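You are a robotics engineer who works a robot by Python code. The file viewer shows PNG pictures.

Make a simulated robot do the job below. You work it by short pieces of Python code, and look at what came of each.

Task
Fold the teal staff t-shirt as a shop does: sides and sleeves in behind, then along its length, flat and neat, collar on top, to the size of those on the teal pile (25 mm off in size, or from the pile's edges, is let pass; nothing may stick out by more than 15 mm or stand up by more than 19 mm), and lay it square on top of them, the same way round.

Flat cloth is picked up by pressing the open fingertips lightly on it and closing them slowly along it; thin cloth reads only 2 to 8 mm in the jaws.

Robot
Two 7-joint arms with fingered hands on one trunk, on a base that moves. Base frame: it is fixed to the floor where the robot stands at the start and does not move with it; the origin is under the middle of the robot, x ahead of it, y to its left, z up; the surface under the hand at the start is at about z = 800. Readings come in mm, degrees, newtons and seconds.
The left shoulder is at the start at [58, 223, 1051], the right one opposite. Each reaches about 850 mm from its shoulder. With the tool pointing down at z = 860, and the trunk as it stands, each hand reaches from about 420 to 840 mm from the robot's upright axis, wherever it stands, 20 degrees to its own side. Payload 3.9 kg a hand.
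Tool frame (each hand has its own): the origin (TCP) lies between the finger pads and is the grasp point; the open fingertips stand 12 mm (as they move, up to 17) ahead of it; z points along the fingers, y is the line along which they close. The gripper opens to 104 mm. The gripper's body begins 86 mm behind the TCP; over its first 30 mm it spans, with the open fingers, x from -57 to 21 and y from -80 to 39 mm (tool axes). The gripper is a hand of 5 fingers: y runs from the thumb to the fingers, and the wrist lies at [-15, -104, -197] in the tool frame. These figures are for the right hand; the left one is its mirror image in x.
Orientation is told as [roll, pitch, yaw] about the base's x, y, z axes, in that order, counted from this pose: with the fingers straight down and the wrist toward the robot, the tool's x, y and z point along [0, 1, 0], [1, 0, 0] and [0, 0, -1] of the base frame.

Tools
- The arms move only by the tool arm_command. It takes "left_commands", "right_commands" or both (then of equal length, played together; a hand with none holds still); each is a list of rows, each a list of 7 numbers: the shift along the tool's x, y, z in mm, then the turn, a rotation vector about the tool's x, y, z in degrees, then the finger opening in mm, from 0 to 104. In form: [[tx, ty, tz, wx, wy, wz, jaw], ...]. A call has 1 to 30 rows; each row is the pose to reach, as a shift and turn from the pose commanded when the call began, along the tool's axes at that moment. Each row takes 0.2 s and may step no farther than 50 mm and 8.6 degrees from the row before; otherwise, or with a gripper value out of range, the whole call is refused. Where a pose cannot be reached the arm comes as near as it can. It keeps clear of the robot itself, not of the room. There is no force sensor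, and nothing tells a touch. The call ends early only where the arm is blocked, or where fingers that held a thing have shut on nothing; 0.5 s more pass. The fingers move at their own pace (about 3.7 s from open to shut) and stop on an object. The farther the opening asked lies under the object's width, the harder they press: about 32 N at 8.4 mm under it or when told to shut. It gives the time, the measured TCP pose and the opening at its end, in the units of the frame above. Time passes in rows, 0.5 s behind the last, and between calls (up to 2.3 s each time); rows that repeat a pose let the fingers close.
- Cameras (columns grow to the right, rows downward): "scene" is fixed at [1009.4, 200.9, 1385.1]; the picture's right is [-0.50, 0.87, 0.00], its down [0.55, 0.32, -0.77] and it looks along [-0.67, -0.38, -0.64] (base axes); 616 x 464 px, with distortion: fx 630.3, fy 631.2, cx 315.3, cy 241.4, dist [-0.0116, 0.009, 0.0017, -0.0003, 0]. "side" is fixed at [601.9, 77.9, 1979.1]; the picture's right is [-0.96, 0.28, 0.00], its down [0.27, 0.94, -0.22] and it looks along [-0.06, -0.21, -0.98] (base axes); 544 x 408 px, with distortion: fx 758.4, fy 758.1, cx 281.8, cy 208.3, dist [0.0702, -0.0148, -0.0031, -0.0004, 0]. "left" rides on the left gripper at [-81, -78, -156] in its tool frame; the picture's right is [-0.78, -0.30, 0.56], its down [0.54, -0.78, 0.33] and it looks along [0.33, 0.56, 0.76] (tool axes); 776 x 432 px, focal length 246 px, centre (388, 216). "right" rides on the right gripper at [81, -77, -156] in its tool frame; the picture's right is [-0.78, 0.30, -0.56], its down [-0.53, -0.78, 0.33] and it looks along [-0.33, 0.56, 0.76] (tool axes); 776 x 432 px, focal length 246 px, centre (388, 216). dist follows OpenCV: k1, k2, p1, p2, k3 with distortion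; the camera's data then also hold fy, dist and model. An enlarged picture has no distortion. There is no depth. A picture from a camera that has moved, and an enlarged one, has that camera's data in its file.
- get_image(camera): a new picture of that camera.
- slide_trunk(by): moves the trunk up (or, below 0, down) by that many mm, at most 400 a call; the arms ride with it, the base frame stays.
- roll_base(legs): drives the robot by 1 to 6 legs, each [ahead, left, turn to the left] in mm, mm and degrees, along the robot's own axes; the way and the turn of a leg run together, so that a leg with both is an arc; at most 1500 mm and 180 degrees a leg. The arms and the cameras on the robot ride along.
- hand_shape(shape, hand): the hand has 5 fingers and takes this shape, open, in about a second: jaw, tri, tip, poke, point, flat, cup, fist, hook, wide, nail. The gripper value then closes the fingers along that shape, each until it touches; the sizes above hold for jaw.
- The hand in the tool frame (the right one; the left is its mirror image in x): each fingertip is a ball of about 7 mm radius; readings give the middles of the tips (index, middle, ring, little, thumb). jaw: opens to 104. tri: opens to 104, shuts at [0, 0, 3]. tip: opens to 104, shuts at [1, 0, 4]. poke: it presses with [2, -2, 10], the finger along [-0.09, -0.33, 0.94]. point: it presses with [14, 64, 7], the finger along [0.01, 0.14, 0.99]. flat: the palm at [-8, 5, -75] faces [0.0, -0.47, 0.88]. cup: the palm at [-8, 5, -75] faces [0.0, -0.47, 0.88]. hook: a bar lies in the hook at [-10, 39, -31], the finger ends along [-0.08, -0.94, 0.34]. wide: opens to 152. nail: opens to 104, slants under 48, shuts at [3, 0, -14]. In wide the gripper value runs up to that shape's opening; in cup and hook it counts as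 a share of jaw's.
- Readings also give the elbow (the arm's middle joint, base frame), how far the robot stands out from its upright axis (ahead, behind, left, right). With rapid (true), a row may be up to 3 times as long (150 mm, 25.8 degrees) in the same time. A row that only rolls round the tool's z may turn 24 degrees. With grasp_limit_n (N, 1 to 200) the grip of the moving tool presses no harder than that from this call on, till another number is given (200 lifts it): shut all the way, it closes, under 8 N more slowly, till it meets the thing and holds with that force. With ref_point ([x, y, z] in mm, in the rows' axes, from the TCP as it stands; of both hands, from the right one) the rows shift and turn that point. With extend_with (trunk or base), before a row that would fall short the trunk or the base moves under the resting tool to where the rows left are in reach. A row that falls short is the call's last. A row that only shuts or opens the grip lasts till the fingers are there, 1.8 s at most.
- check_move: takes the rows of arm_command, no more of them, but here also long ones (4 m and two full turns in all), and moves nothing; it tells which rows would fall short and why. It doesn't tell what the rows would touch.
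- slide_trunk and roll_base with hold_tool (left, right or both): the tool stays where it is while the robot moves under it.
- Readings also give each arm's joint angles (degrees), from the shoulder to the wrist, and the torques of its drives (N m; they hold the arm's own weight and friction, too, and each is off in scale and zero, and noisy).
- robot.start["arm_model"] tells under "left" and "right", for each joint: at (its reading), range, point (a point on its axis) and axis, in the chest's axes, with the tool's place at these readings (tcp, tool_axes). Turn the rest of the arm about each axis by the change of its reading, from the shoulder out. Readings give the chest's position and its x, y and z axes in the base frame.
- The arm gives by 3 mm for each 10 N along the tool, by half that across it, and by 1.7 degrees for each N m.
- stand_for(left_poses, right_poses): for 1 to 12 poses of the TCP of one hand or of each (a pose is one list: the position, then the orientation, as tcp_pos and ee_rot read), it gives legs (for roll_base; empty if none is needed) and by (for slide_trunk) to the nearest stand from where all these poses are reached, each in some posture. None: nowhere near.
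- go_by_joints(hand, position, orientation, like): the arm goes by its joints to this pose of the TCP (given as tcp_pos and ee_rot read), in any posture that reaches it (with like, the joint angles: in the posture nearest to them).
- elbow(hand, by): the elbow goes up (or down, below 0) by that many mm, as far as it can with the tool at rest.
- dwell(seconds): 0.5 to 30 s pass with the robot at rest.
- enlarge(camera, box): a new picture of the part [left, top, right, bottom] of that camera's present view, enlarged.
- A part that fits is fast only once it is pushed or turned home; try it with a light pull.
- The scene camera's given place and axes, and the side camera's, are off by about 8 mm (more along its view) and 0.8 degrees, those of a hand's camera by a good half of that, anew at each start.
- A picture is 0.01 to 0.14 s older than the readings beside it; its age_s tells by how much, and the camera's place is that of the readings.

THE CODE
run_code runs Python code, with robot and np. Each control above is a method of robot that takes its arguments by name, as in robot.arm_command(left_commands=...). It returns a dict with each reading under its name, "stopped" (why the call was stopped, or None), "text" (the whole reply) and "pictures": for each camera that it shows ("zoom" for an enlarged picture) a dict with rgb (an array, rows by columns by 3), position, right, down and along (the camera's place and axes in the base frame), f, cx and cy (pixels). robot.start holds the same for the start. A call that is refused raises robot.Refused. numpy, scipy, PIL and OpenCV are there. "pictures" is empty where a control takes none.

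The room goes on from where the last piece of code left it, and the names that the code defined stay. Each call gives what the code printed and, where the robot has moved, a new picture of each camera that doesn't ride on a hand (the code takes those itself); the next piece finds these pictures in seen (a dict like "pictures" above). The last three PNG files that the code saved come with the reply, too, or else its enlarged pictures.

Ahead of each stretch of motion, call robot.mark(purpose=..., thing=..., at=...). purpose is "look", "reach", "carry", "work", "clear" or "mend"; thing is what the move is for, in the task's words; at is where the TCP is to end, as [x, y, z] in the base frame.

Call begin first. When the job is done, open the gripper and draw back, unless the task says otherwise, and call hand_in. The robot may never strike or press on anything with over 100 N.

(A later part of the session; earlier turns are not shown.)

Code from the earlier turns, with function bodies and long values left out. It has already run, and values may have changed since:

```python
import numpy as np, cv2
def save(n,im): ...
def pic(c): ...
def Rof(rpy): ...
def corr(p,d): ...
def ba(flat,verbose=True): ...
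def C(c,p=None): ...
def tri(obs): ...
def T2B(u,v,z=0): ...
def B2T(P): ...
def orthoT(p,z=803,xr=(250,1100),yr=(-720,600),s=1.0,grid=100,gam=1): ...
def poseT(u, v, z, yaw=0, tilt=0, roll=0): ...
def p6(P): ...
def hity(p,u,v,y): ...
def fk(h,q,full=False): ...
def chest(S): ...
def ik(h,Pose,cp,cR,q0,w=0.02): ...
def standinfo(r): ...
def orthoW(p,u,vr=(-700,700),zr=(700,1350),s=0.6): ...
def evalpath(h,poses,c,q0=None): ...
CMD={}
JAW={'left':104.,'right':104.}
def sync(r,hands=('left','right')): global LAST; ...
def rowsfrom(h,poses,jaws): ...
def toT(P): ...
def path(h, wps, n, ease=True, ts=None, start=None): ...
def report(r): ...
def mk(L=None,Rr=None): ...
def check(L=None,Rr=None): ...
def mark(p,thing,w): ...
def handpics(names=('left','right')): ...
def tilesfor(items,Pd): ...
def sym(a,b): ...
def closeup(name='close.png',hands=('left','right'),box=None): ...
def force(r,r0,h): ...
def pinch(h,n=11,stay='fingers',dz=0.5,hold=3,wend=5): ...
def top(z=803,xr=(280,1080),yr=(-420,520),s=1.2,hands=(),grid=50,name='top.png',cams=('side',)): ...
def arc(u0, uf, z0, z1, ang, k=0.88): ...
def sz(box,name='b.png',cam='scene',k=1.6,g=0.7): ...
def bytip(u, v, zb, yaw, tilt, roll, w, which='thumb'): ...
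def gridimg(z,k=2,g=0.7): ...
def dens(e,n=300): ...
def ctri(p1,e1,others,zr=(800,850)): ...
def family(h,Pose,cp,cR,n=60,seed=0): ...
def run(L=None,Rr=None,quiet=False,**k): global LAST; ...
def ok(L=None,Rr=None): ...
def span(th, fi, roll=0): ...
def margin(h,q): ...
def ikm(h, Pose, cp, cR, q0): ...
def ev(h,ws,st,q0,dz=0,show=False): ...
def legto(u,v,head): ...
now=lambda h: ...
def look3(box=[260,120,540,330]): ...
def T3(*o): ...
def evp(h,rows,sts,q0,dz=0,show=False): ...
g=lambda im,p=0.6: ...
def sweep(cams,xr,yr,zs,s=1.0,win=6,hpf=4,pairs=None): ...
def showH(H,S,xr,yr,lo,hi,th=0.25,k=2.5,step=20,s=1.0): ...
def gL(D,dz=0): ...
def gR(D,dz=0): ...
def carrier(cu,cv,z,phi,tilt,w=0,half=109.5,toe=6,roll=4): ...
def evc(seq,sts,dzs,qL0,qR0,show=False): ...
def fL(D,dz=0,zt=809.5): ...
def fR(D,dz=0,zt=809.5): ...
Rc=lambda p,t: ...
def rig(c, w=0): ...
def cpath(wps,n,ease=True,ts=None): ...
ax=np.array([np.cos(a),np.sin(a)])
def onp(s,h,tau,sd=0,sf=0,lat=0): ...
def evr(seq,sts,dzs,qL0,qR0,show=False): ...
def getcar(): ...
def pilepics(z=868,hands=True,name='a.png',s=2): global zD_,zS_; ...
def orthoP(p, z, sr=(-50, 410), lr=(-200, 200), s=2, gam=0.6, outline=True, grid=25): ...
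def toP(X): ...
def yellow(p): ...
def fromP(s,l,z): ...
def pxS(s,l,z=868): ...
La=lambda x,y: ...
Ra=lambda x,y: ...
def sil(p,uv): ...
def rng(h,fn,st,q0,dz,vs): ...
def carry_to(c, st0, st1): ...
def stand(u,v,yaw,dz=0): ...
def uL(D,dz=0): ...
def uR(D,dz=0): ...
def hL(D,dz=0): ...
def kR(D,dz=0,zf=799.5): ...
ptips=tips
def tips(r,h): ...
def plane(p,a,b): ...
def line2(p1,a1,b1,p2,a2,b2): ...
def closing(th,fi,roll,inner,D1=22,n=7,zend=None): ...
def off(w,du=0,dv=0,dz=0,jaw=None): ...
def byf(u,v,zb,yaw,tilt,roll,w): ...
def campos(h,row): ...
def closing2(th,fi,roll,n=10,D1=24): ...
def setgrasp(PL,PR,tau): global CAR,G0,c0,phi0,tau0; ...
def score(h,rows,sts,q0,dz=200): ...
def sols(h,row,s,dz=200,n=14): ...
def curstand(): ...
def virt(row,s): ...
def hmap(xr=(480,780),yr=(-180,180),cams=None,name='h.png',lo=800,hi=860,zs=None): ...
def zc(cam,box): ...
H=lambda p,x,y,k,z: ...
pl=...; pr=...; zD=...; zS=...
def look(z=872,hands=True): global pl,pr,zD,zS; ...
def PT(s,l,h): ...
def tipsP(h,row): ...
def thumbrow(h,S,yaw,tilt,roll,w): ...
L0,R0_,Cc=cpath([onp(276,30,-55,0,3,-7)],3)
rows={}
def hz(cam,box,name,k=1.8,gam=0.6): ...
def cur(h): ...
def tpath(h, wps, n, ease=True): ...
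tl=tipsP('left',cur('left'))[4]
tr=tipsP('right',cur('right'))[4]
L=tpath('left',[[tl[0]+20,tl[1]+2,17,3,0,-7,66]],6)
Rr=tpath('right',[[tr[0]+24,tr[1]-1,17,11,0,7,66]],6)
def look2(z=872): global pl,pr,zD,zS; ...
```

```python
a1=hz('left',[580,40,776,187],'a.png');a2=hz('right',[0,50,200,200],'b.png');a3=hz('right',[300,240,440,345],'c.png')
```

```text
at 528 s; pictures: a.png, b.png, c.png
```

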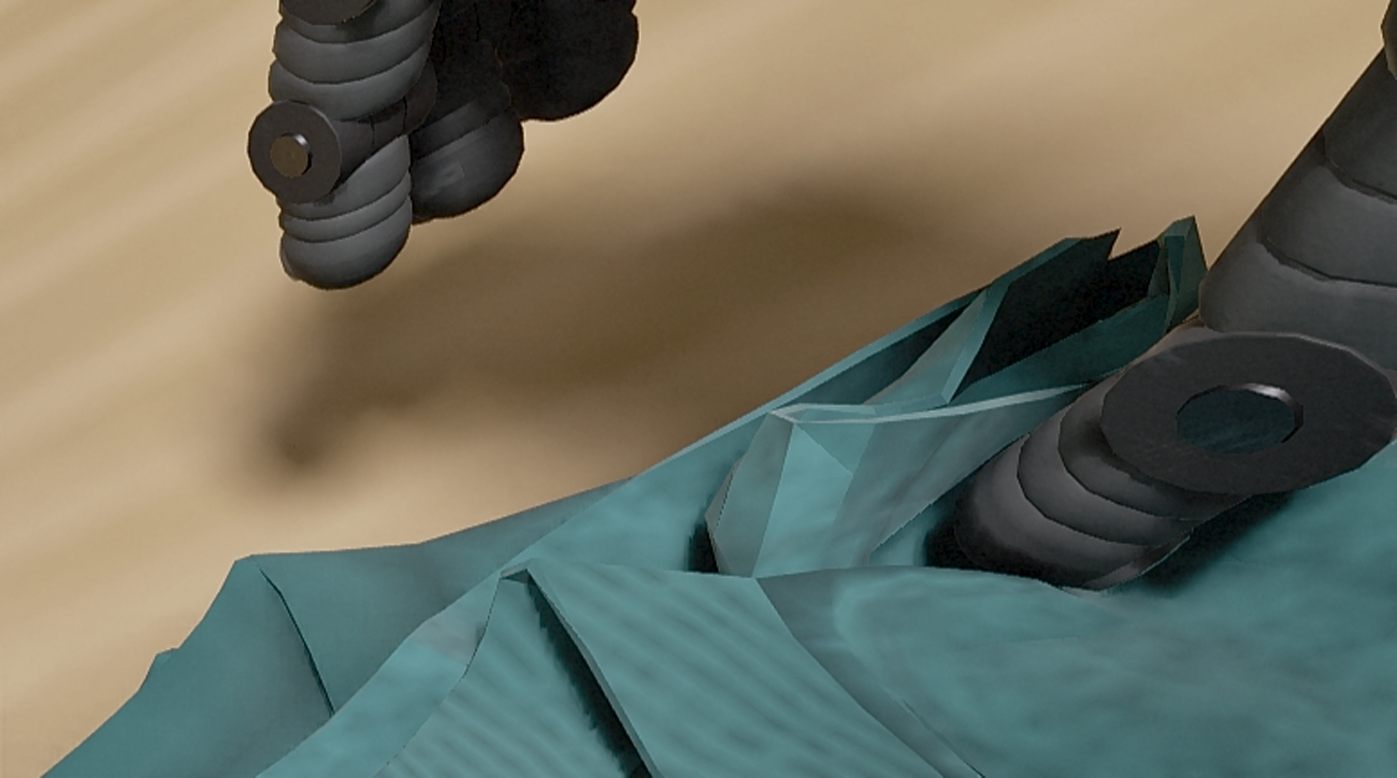

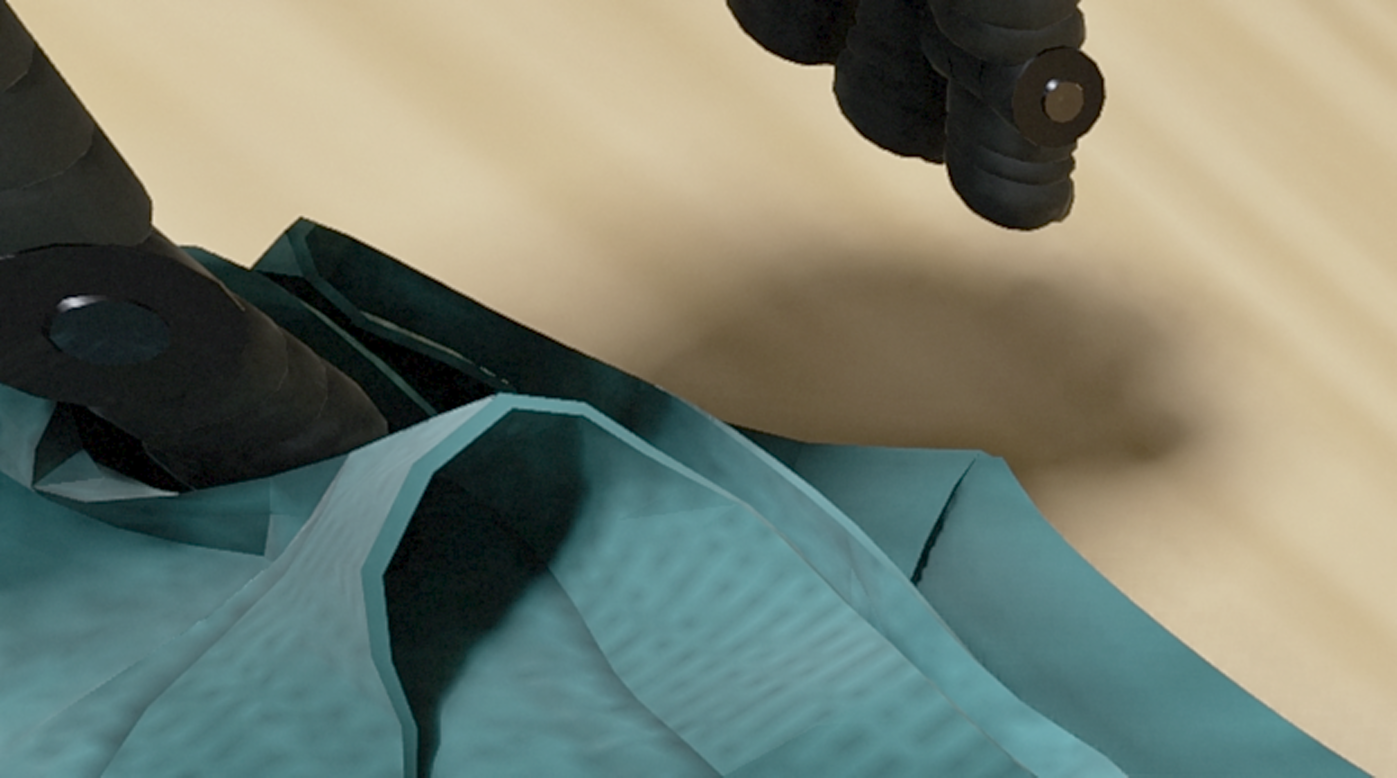

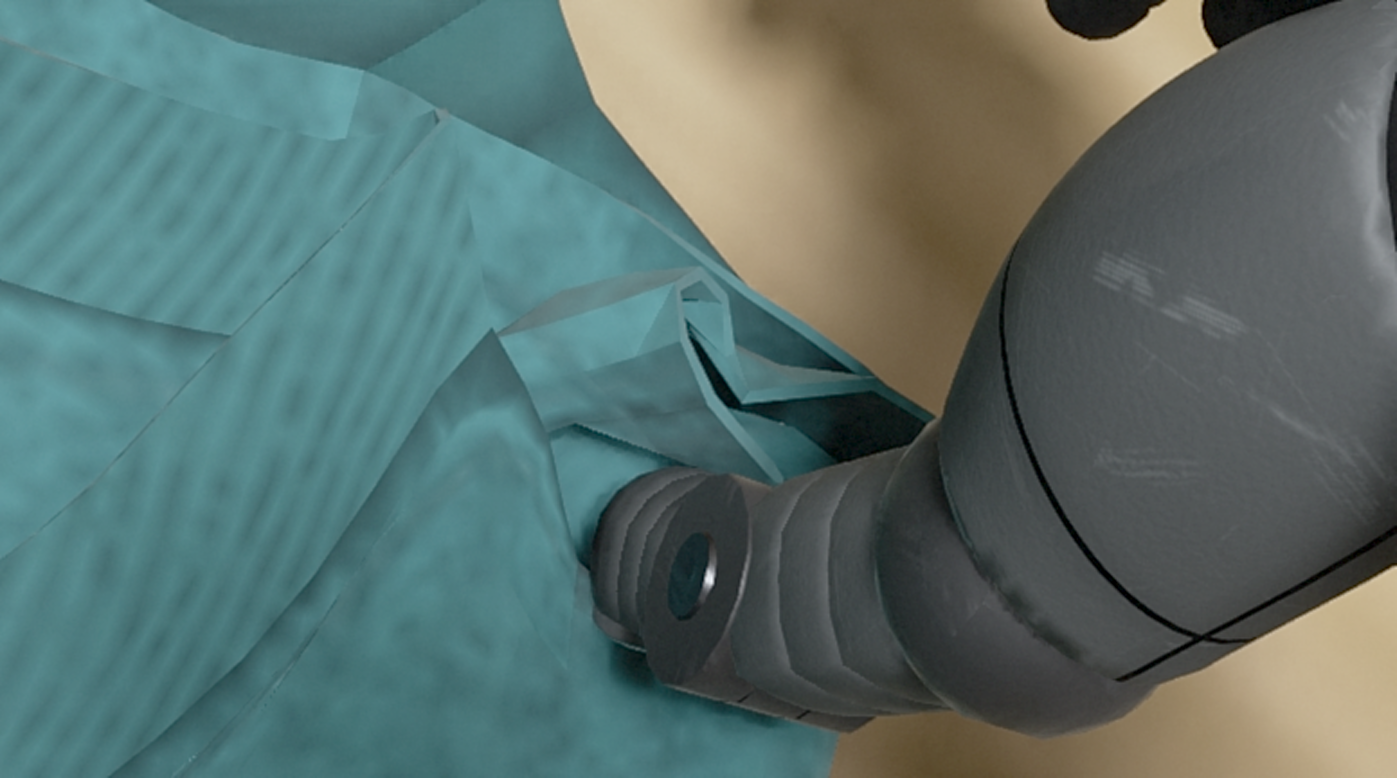

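```python
L=tpath('left',[[305,98,12,3,2,-7,66],[325,100,10,3,2,-7,66],[345,100,14,3,0,-7,60]],9);Rr=tpath('right',[[300,-107,12,11,2,7,66],[320,-104,10,11,2,7,66],[345,-102,14,11,0,7,60]],9)
L2=path('left',[thumbrow('left',[335,100,45],3,-8,-7,50),thumbrow('left',[300,105,70],3,-14,-7,45)],6,start=L[-1]);R2=path('right',[thumbrow('right',[335,-104,45],11,-8,7,50),thumbrow('right',[300,-108,70],11,-14,7,45)],6,start=Rr[-1])
if ok(np.vstack([L,L2]),np.vstack([Rr,R2])):
    run(np.vstack([L,L2]),np.vstack([Rr,R2]));look2()
```

```text
every row is in reach
t 531.3 stopped None base [ 184.5 -401.6] -0.1 chest [77.5, -427.0, 1155.7]
left meas [ 711.8 -295.6  920.1    3.1  -13.9   -6.9] cmd [ 712.2 -295.3  921.1    3.   -14.    -7. ] w 45.4 
   tipbottom [902.7 900.9 903.  911.7 917.5] tq [13.47, -0.1, 10.37, -0.12, -0.2, 0.41, 0.01] q [ 86.  34. -83.  96.  66. -78.  68.]
right meas [ 738.3 -503.8  919.9   11.   -14.     6.7] cmd [ 737.6 -503.1  921.1   11.   -14.     7. ] w 44.5 
   tipbottom [903.2 900.4 902.5 911.5 916.8] tq [18.08, -1.03, 6.83, 0.49, -0.17, 0.34, 0.18] q [ 93.  33. -93.  86.  77. -66.  48.]
at 531 s; pictures: scene, side, a.png, b.png, c.png
```

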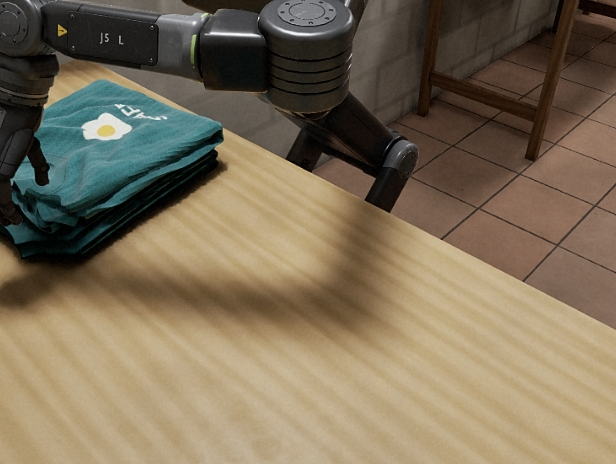

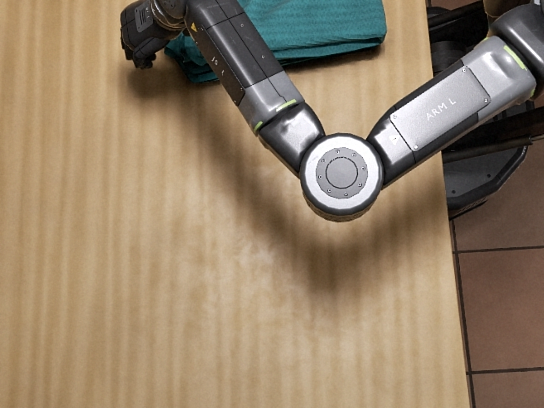

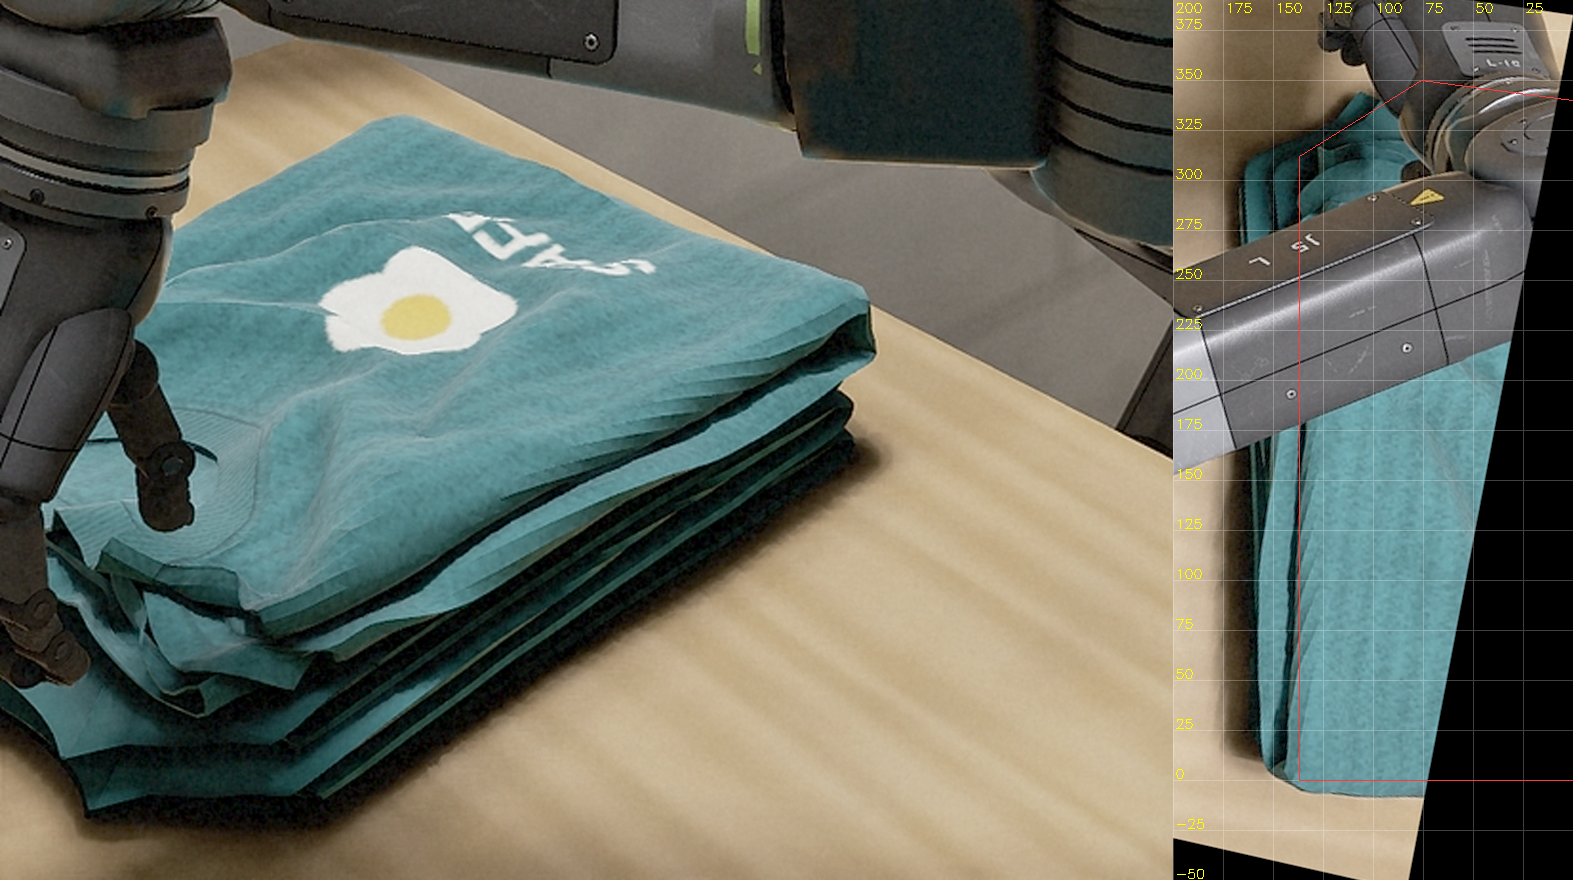

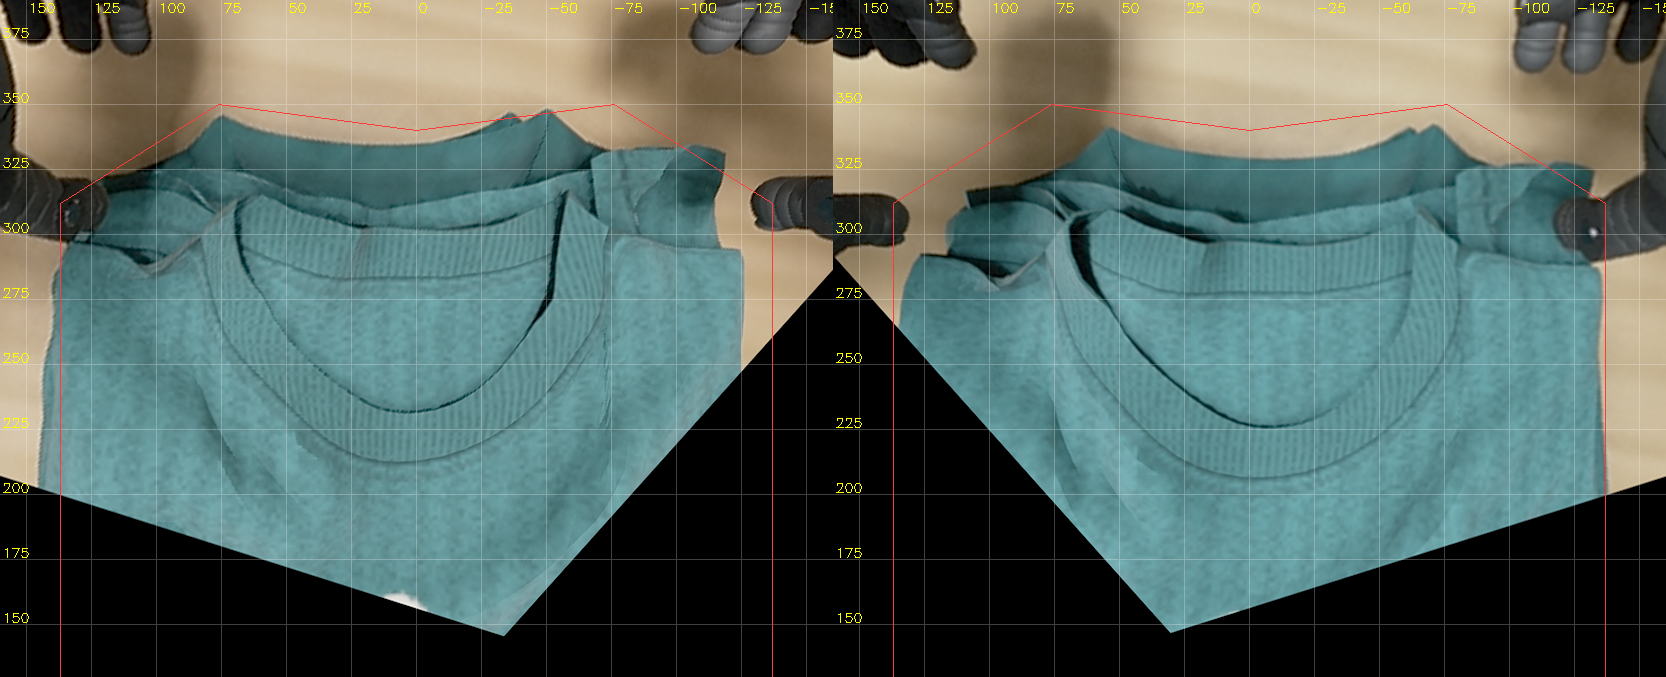

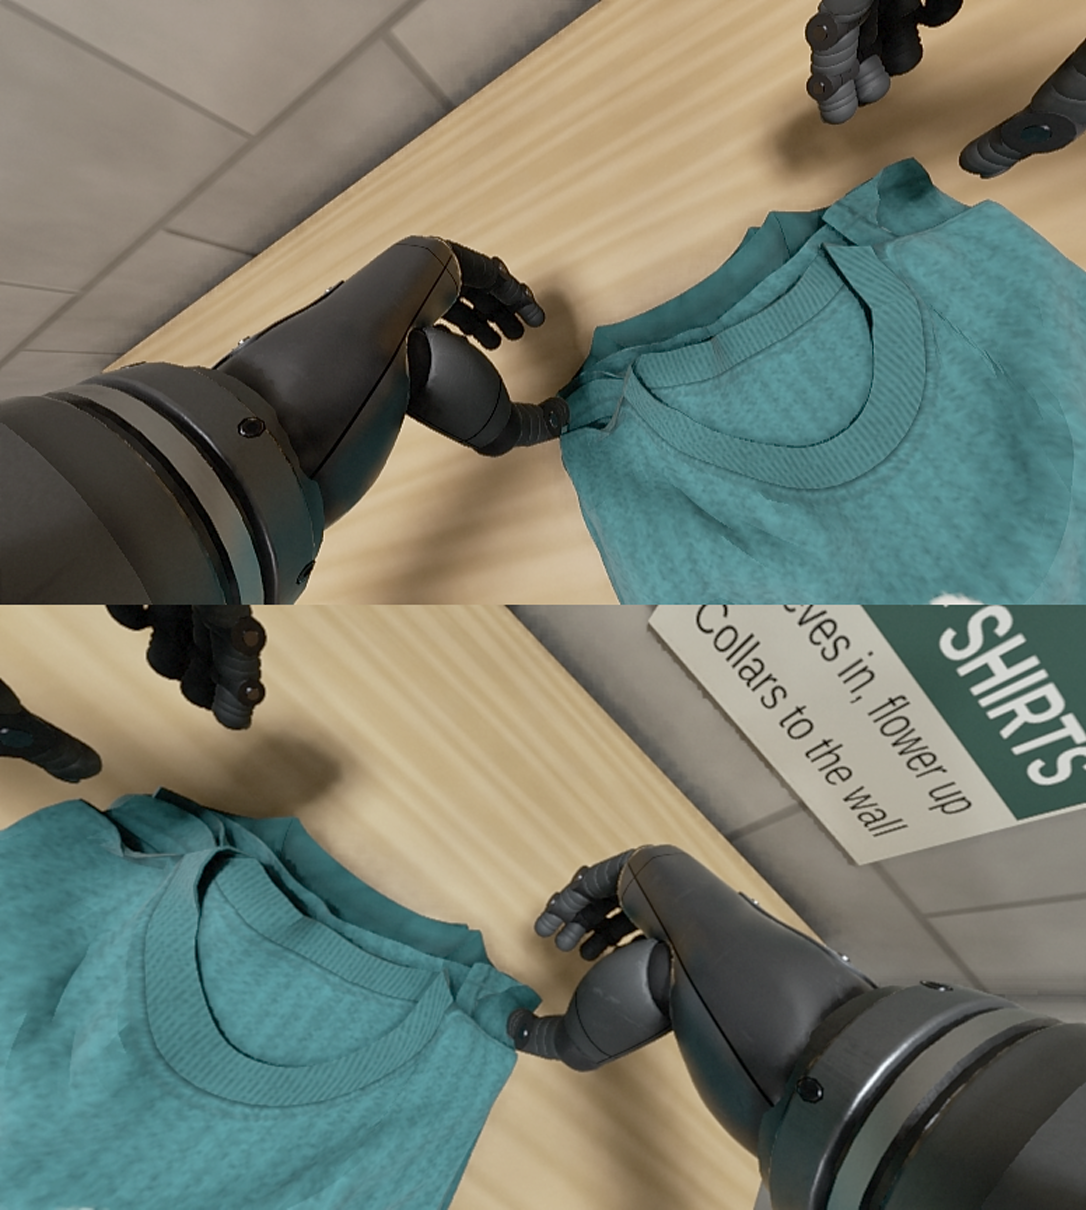

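```python
aL=hz('left',[380,80,776,377],'a.png',k=1.8);aR=hz('right',[0,80,396,377],'b.png',k=1.8)
aS=zc('scene',[0,150,140,255]);save('c.png',cv2.resize(g(aS['rgb'],0.55),None,fx=2,fy=2,interpolation=cv2.INTER_CUBIC))
```

```text
at 531 s; pictures: a.png, b.png, c.png
```

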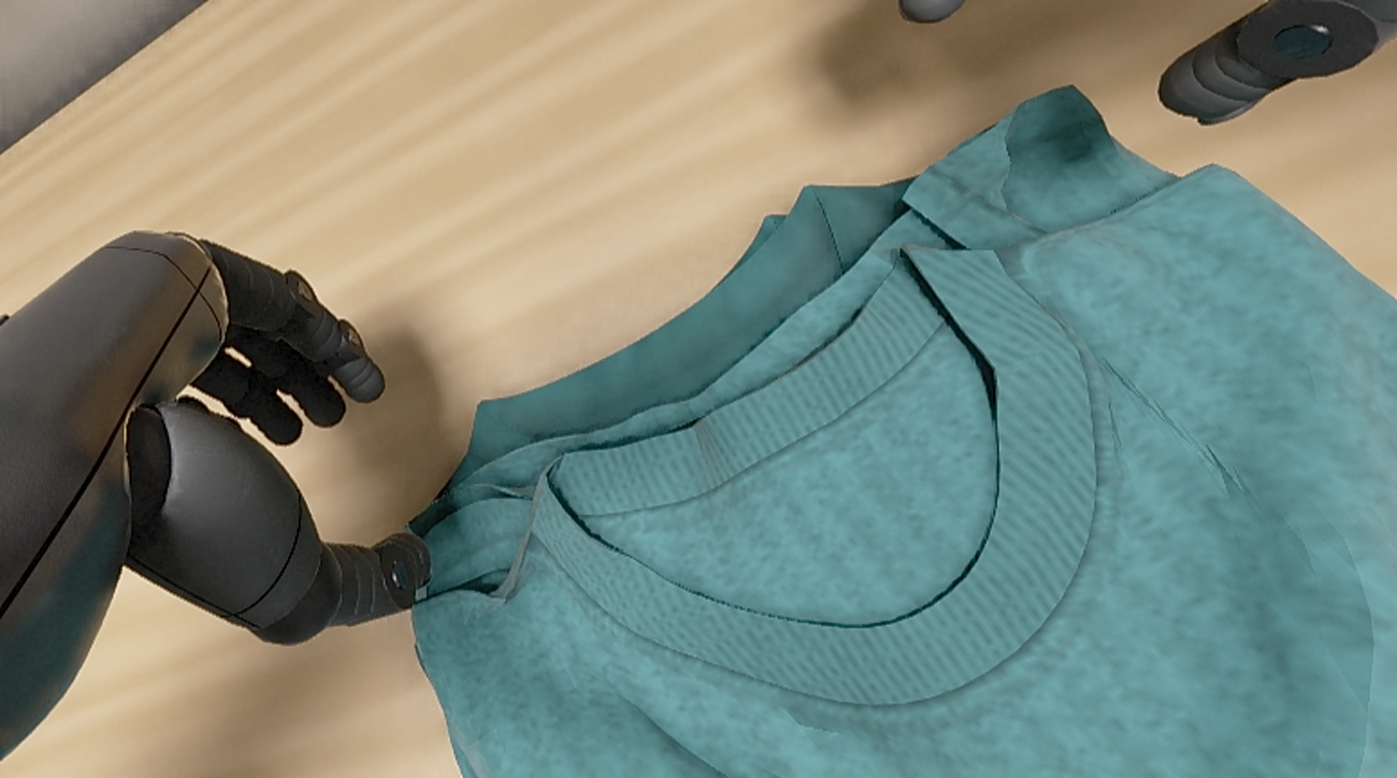

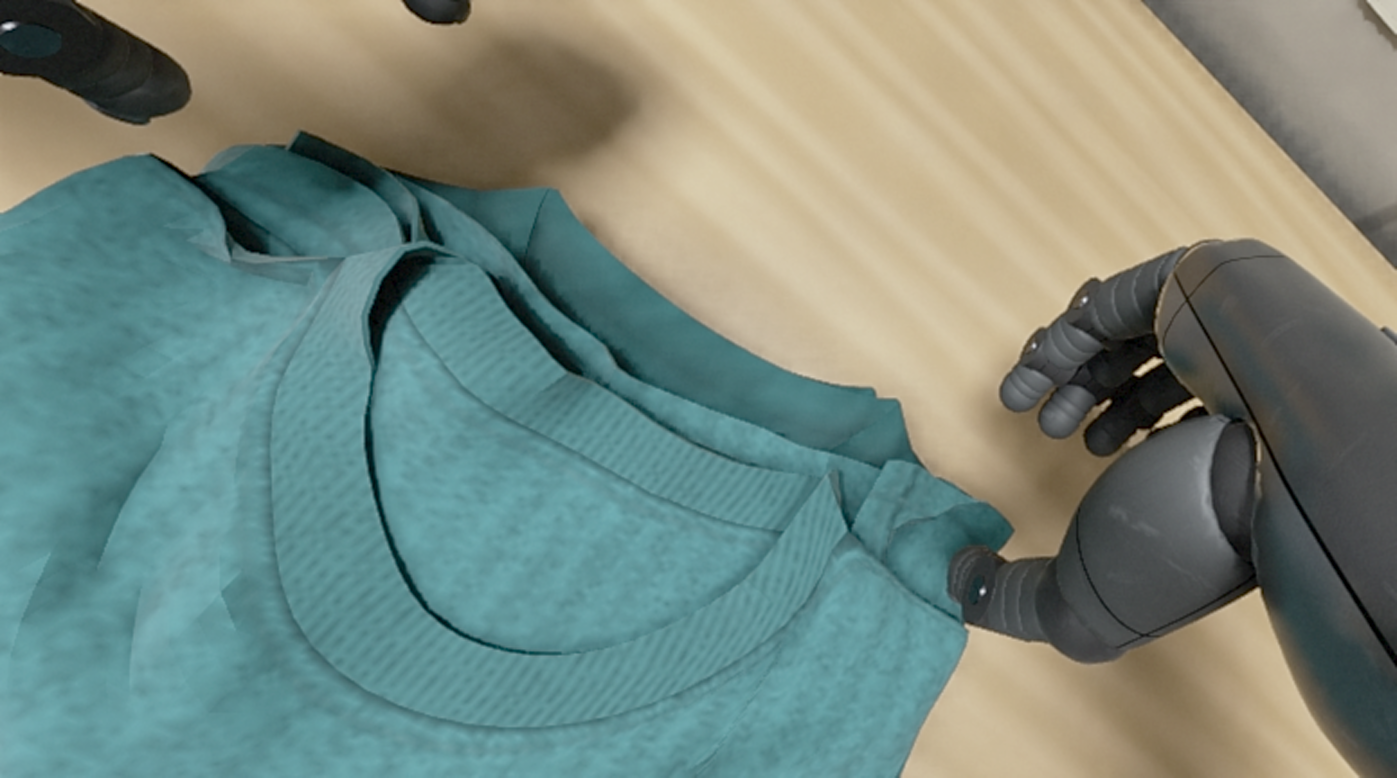

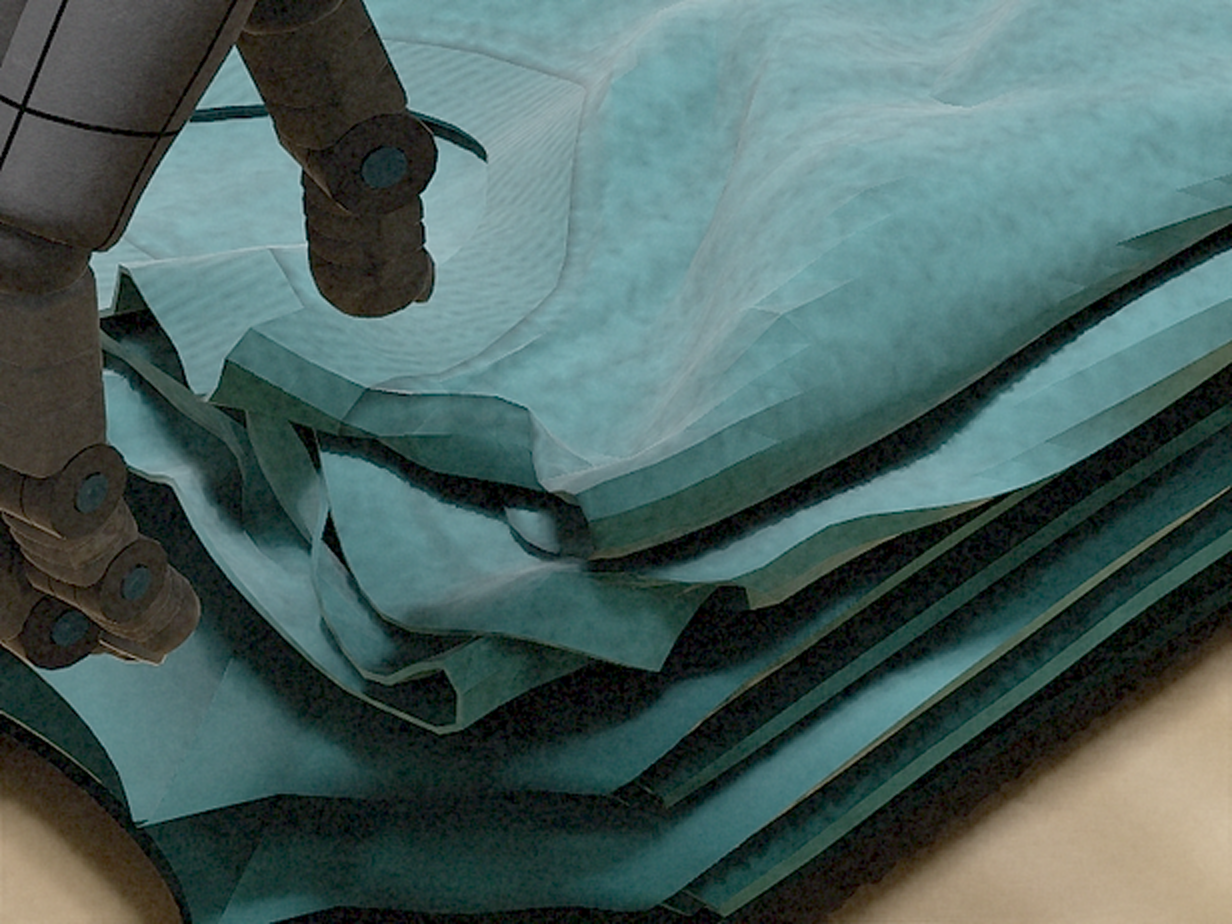

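```python
def TP(n,*o):
    X,e=tri([(p,np.array(uv)/k) for p,uv,k in o]);print(n,toP(B2T(X)),np.abs(e).max().round(1))
TP('R collar tip',(aL,(903,247),1.8),(aR,(832,472),1.8))
TP('R collar/shoulder',(aL,(997,251),1.8),(aR,(847,530),1.8))
TP('R shoulder corner',(aL,(1215,165),1.8),(aR,(966,626),1.8))
TP('R hem flap in',(aL,(904,200),1.8),(aR,(887,462),1.8))
TP('R hem corner',(aL,(1073,87),1.8),(aR,(1013,531),1.8))
TP('pile R tip',(aL,(806,186),1.8),(aR,(897,399),1.8))
TP('pile L tip',(aL,(481,402),1.8),(aR,(553,189),1.8),(aS,(140,825),2))
TP('L collar tip',(aL,(550,468),1.8),(aR,(405,248),1.8),(aS,(226,360),2))
TP('L shoulder notch',(aL,(503,597),1.8),(aR,(232,258),1.8),(aS,(528,408),2))
TP('L shoulder corner',(aL,(415,602),1.8),(aR,(152,155),1.8),(aS,(578,497),2))
TP('L hem corner',(aL,(406,527),1.8),(aR,(301,131),1.8),(aS,(455,730),2))
TP('back collar kink',(aL,(697,422),1.8),(aR,(570,373),1.8),(aS,(121,268),2))
TP('L hem upper corner',(aR,(240,146),1.8),(aS,(380,620),2))
aL2=C('left',robot.enlarge(camera='left',box=[380,100,776,432])['pictures']['zoom']);aR2=C('right',robot.enlarge(camera='right',box=[0,100,396,432])['pictures']['zoom'])
Hh,Sx=hmap((370,770),(-600,-240),[aL2,aR2,zS,zD],'a.png',849,900)
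```

```text
R collar tip [310.3 -65.4  22.9] 0.9
R collar/shoulder [296.1 -79.3  28.4] 0.1
R shoulder corner [ 288.1 -133.    23.4] 0.9
R hem flap in [324.6 -81.4   9.6] 0.7
R hem corner [ 327.7 -138.8    6.7] 0.7
pile R tip [352.8 -75.  -17.7] 0.6
pile L tip [348.4  73.4 -14.1] 1.5
L collar tip [303.5  60.   43.8] 5.9
L shoulder notch [278.2  94.1  32. ] 5.6
L shoulder corner [290.  121.7  33.9] 5.9
L hem corner [317.7 121.6   8.2] 4.1
back collar kink [294.8  14.1  36.3] 4.6
L hem upper corner [310.8 111.9  25.4] 25.4
at 531 s; pictures: a.png
```

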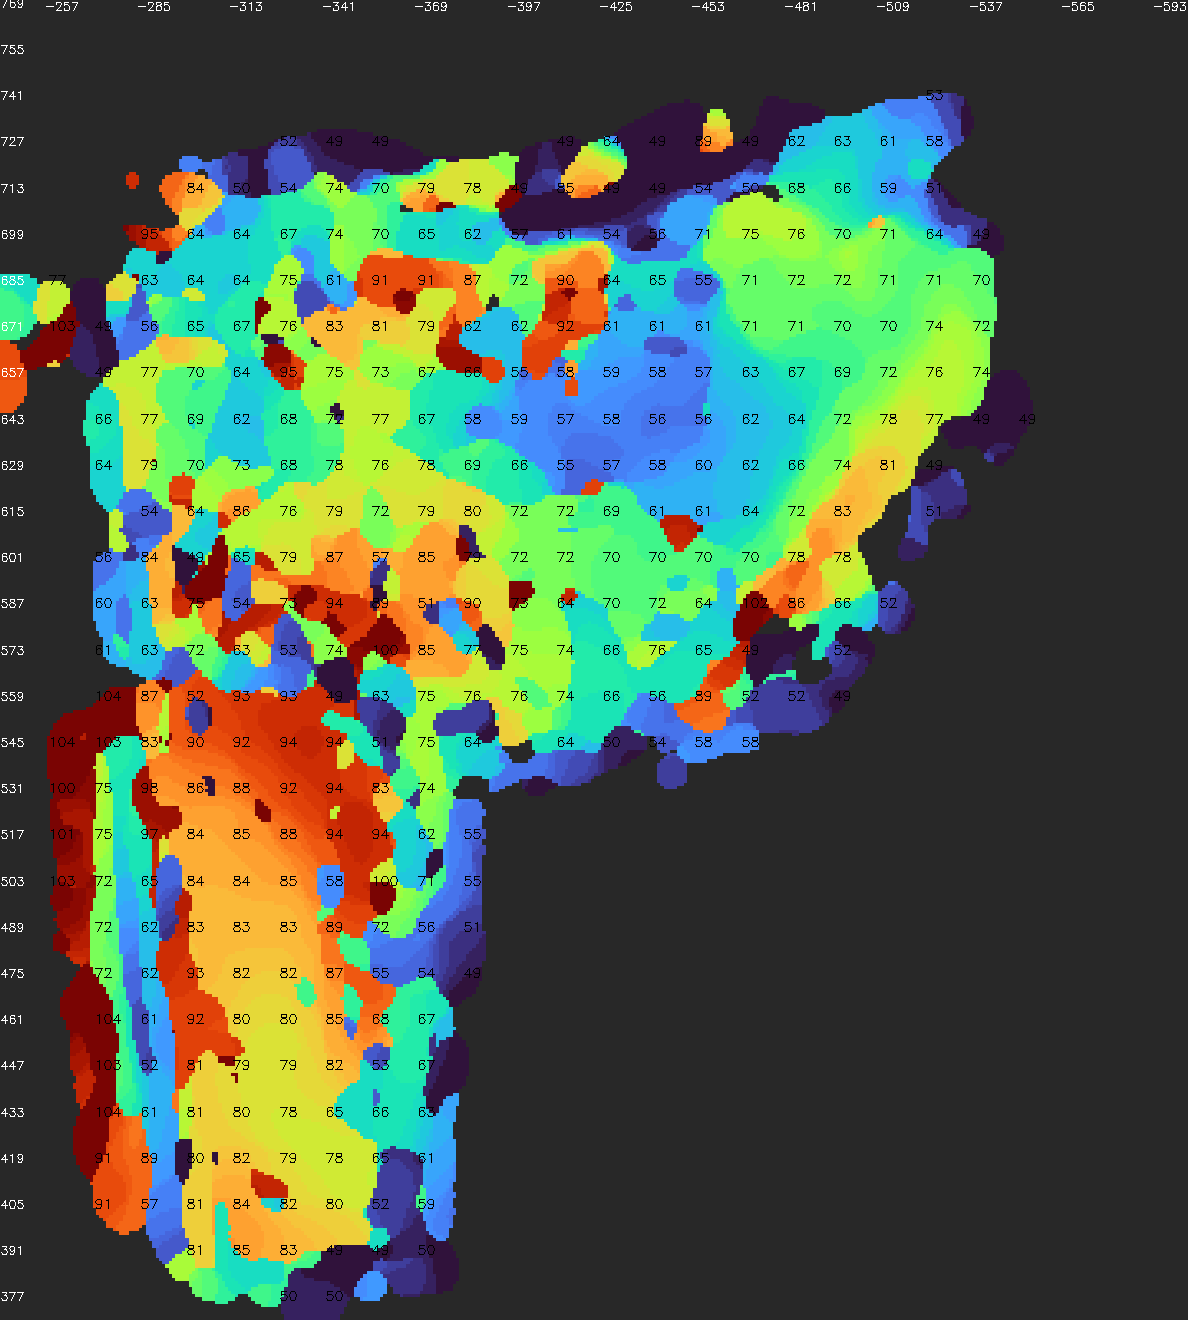

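```python
def fingrow(h,S,yaw,tilt,roll,w):
    # S = s, lat of the thumb's line, height of the lowest finger bottom; s is that of the middle finger
    row=[0,0,0,yaw,tilt,roll,w];T=ptips(h,row);t=T[1].copy();t[2]=T[:3,2].min()
    lv=np.array([-ax[1],ax[0]]);t[:2]+=lv*((T[4,:2]-T[1,:2])@lv)
    return [*(PT(*S)-t),yaw,tilt,roll,w]
plan={}
for h,lat,yaw,roll,s0,s1 in(('left',101,7,-5,309,277),('right',-102,7,5,313,283)):
    start=fingrow(h,[s0,lat,11.5],yaw,-24,roll,40);above=fingrow(h,[s0+6,lat,34],yaw,-22,roll,42)
    A=path(h,[above,start],7)
    Cl=[fingrow(h,[s0+(s1-s0)*t,lat,11.5],yaw,-24-4*t,roll,40+(6-40)*t) for t in np.arange(1,8)/7]
    last=list(Cl[-1]);last[6]=0
    plan[h]=(A,np.array(Cl+[last]*3))
    print(h,tipsP(h,start).round(),tipsP(h,Cl[-1]).round(),sep='\n')
ok(np.vstack(plan['left']),np.vstack(plan['right']))
mark('reach','teal staff t-shirt: its shoulders',plan['right'][0][-1])
run(plan['left'][0],plan['right'][0])
aL=hz('left',[340,20,776,347],'a.png',k=1.8);aR=hz('right',[0,20,436,347],'b.png',k=1.8)
aS=zc('scene',[0,150,140,255]);save('c.png',cv2.resize(g(aS['rgb'],0.5),None,fx=2,fy=2,interpolation=cv2.INTER_CUBIC))
```

```text
left
[[310.  95.  13.]
 [309. 112.  12.]
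 [311. 129.  13.]
 [316. 145.  26.]
 [260. 101.  36.]]
[[278.  95.  13.]
 [277. 112.  12.]
 [279. 128.  13.]
 [286. 144.  22.]
 [259. 101.  23.]]
right
[[ 314.  -96.   13.]
 [ 313. -113.   12.]
 [ 315. -130.   13.]
 [ 320. -146.   26.]
 [ 264. -102.   36.]]
[[ 284.  -96.   13.]
 [ 283. -113.   12.]
 [ 285. -129.   13.]
 [ 292. -145.   22.]
 [ 265. -102.   23.]]
every row is in reach
t 533.0 stopped None base [ 184.5 -401.6] -0.1 chest [77.5, -427.0, 1156.4]
left meas [ 668.5 -303.5  882.1    7.2  -24.    -4.9] cmd [ 668.9 -302.6  883.     7.   -24.    -5. ] w 40.5 
   tipbottom [861.4 859.8 862.  871.7 884. ] tq [13.25, 0.43, 9.65, 0.66, -0.18, 0.22, 0.11] q [ 82.  33. -84.  96.  70. -83.  73.]
right meas [ 698.2 -504.4  881.6    7.   -23.9    4.9] cmd [ 697.6 -504.1  883.     7.   -24.     5. ] w 40.3 
   tipbottom [860.2 859.5 861.2 869.7 884. ] tq [17.6, -0.56, 6.62, 0.47, -0.24, 0.25, 0.17] q [ 91.  31. -96.  87.  81. -71.  53.]
at 533 s; pictures: scene, side, a.png, b.png, c.png
```

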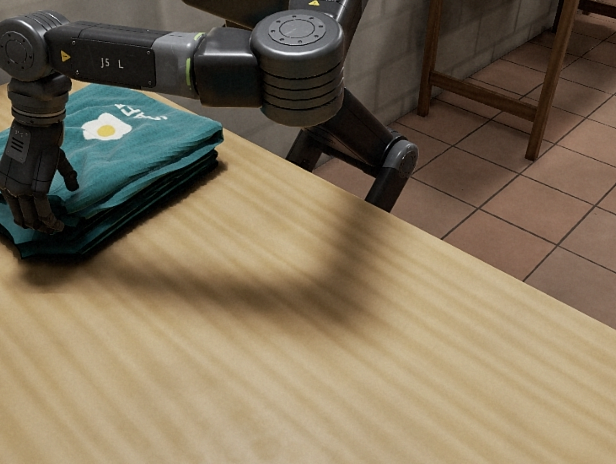

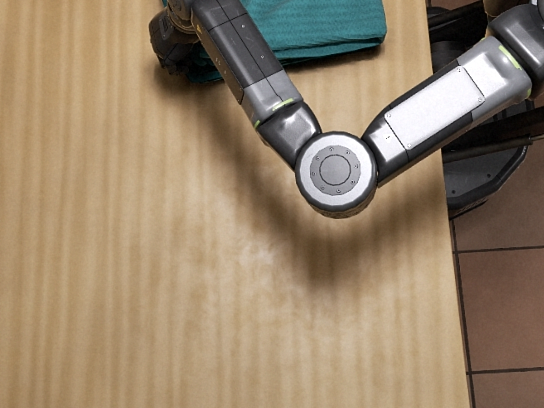

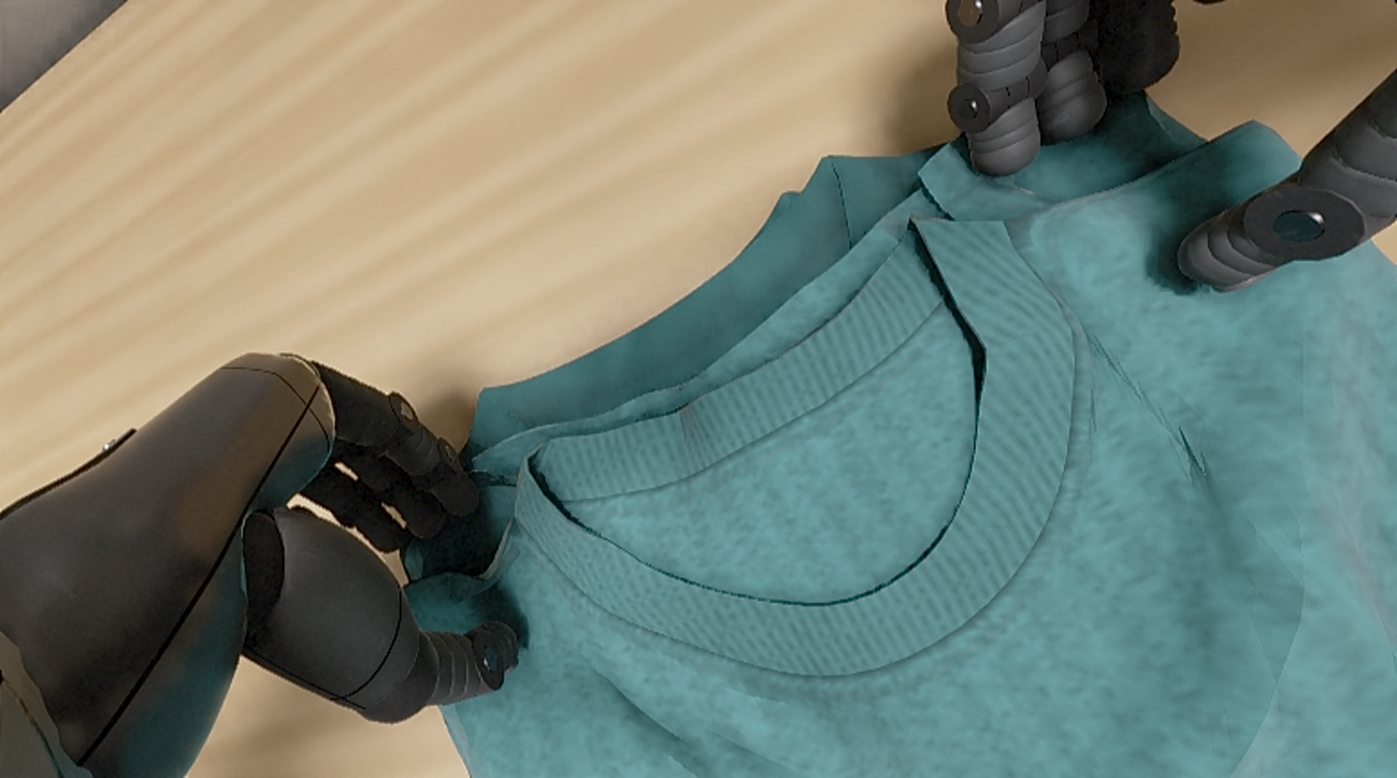

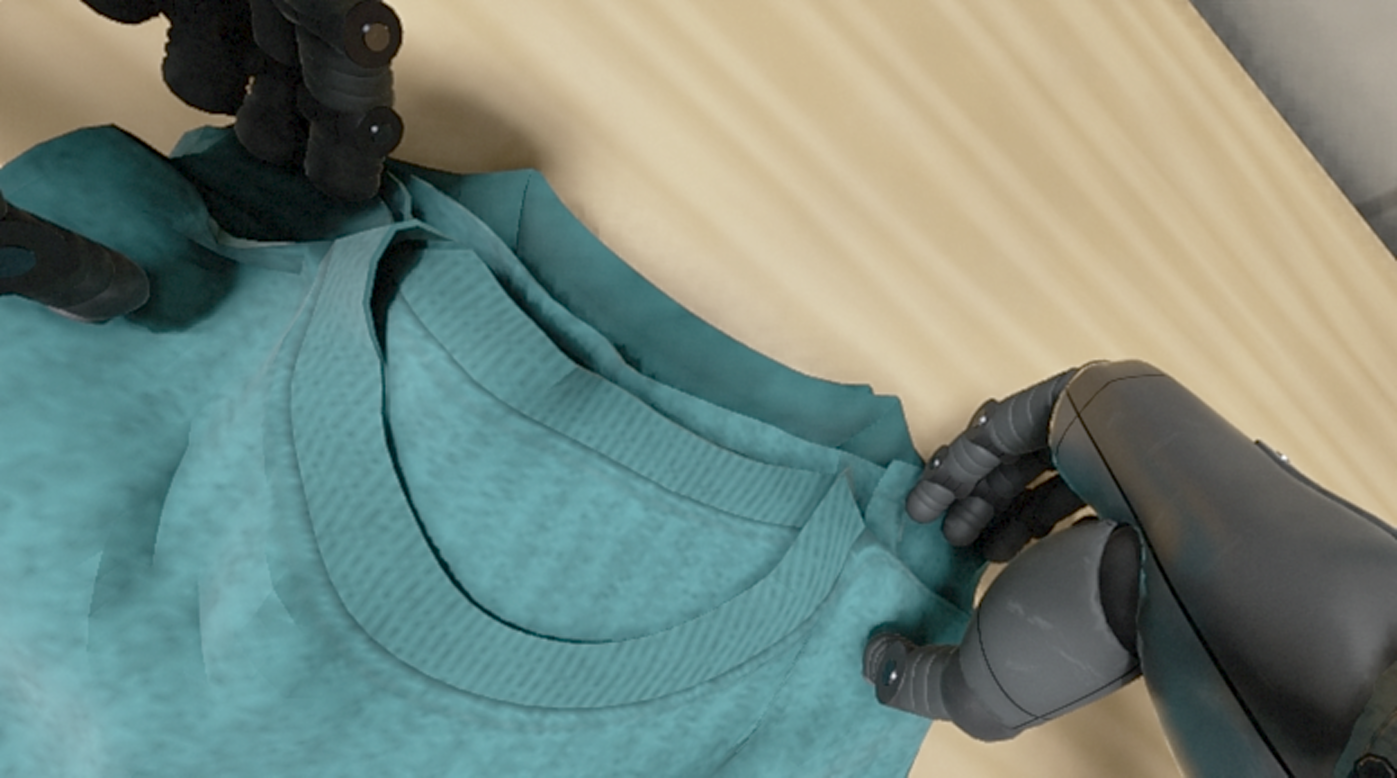

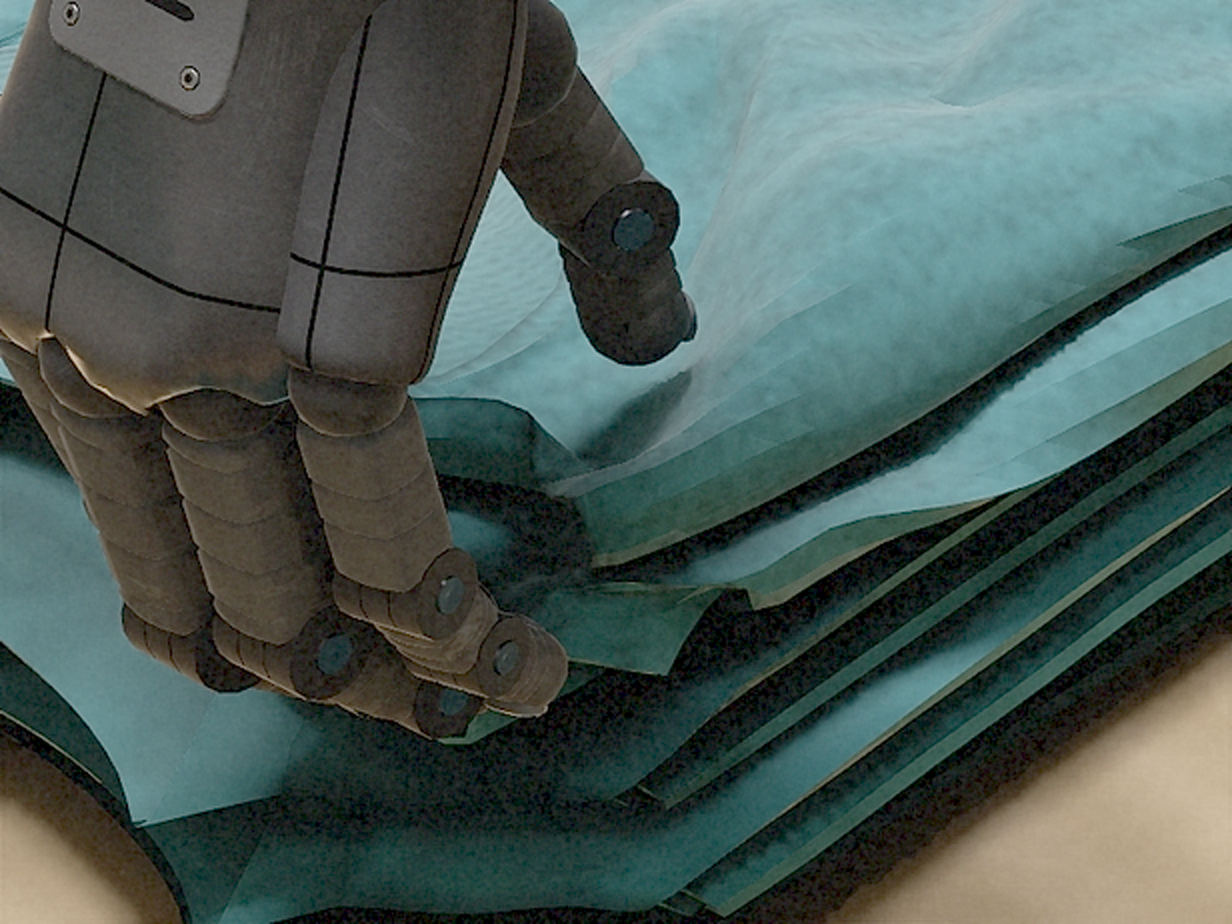

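```python
tl_=[-20,-16,-15,-16,-18,-21,-24]
for h,lat,yaw,roll,s0,s1 in(('left',101,7,-5,309,276),('right',-102,7,5,313,281)):
    Cl=[fingrow(h,[s0+(s1-s0)*t,lat,11.5],yaw,tl_[i],roll,40+(6-40)*t) for i,t in enumerate(np.arange(1,8)/7)]
    last=list(Cl[-1]);last[6]=0
    plan[h]=np.array(Cl+[last]*3);print([tipsP(h,r_)[4][[0,2]].round().tolist() for r_ in Cl])
run(plan['left'],plan['right'],grasp_limit_n=10)
aL=hz('left',[340,20,776,347],'a.png',k=1.8);aR=hz('right',[0,20,436,347],'b.png',k=1.8)
aS=zc('scene',[0,150,140,255]);save('c.png',cv2.resize(g(aS['rgb'],0.5),None,fx=2,fy=2,interpolation=cv2.INTER_CUBIC))
```

```text
[[258.0, 31.0], [257.0, 26.0], [256.0, 24.0], [257.0, 23.0], [257.0, 23.0], [257.0, 23.0], [258.0, 22.0]]
[[262.0, 31.0], [261.0, 26.0], [261.0, 24.0], [261.0, 23.0], [262.0, 23.0], [262.0, 23.0], [263.0, 22.0]]
t 535.9 stopped None base [ 184.5 -401.6] -0.1 chest [77.6, -427.0, 1155.2]
left meas [ 651.6 -306.   875.8    7.1  -24.    -5. ] cmd [ 651.5 -304.8  876.1    7.   -24.    -5. ] w 7.6 
   tipbottom [863.6 861.4 863.7 873.5 871.1] tq [13.02, 1.06, 9.79, 0.4, -0.12, 0.15, 0.06] q [ 82.  34. -86. 100.  69. -82.  76.]
right meas [ 681.9 -506.9  874.7    6.9  -23.8    4.9] cmd [ 681.3 -506.1  876.1    7.   -24.     5. ] w 9.2 
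   tipbottom [861.8 860.5 863.1 872.5 869.7] tq [17.35, -0.36, 6.32, 0.86, -0.14, 0.12, 0.2] q [ 90.  33. -96.  91.  79. -71.  56.]
at 537 s; pictures: scene, side, a.png, b.png, c.png
```

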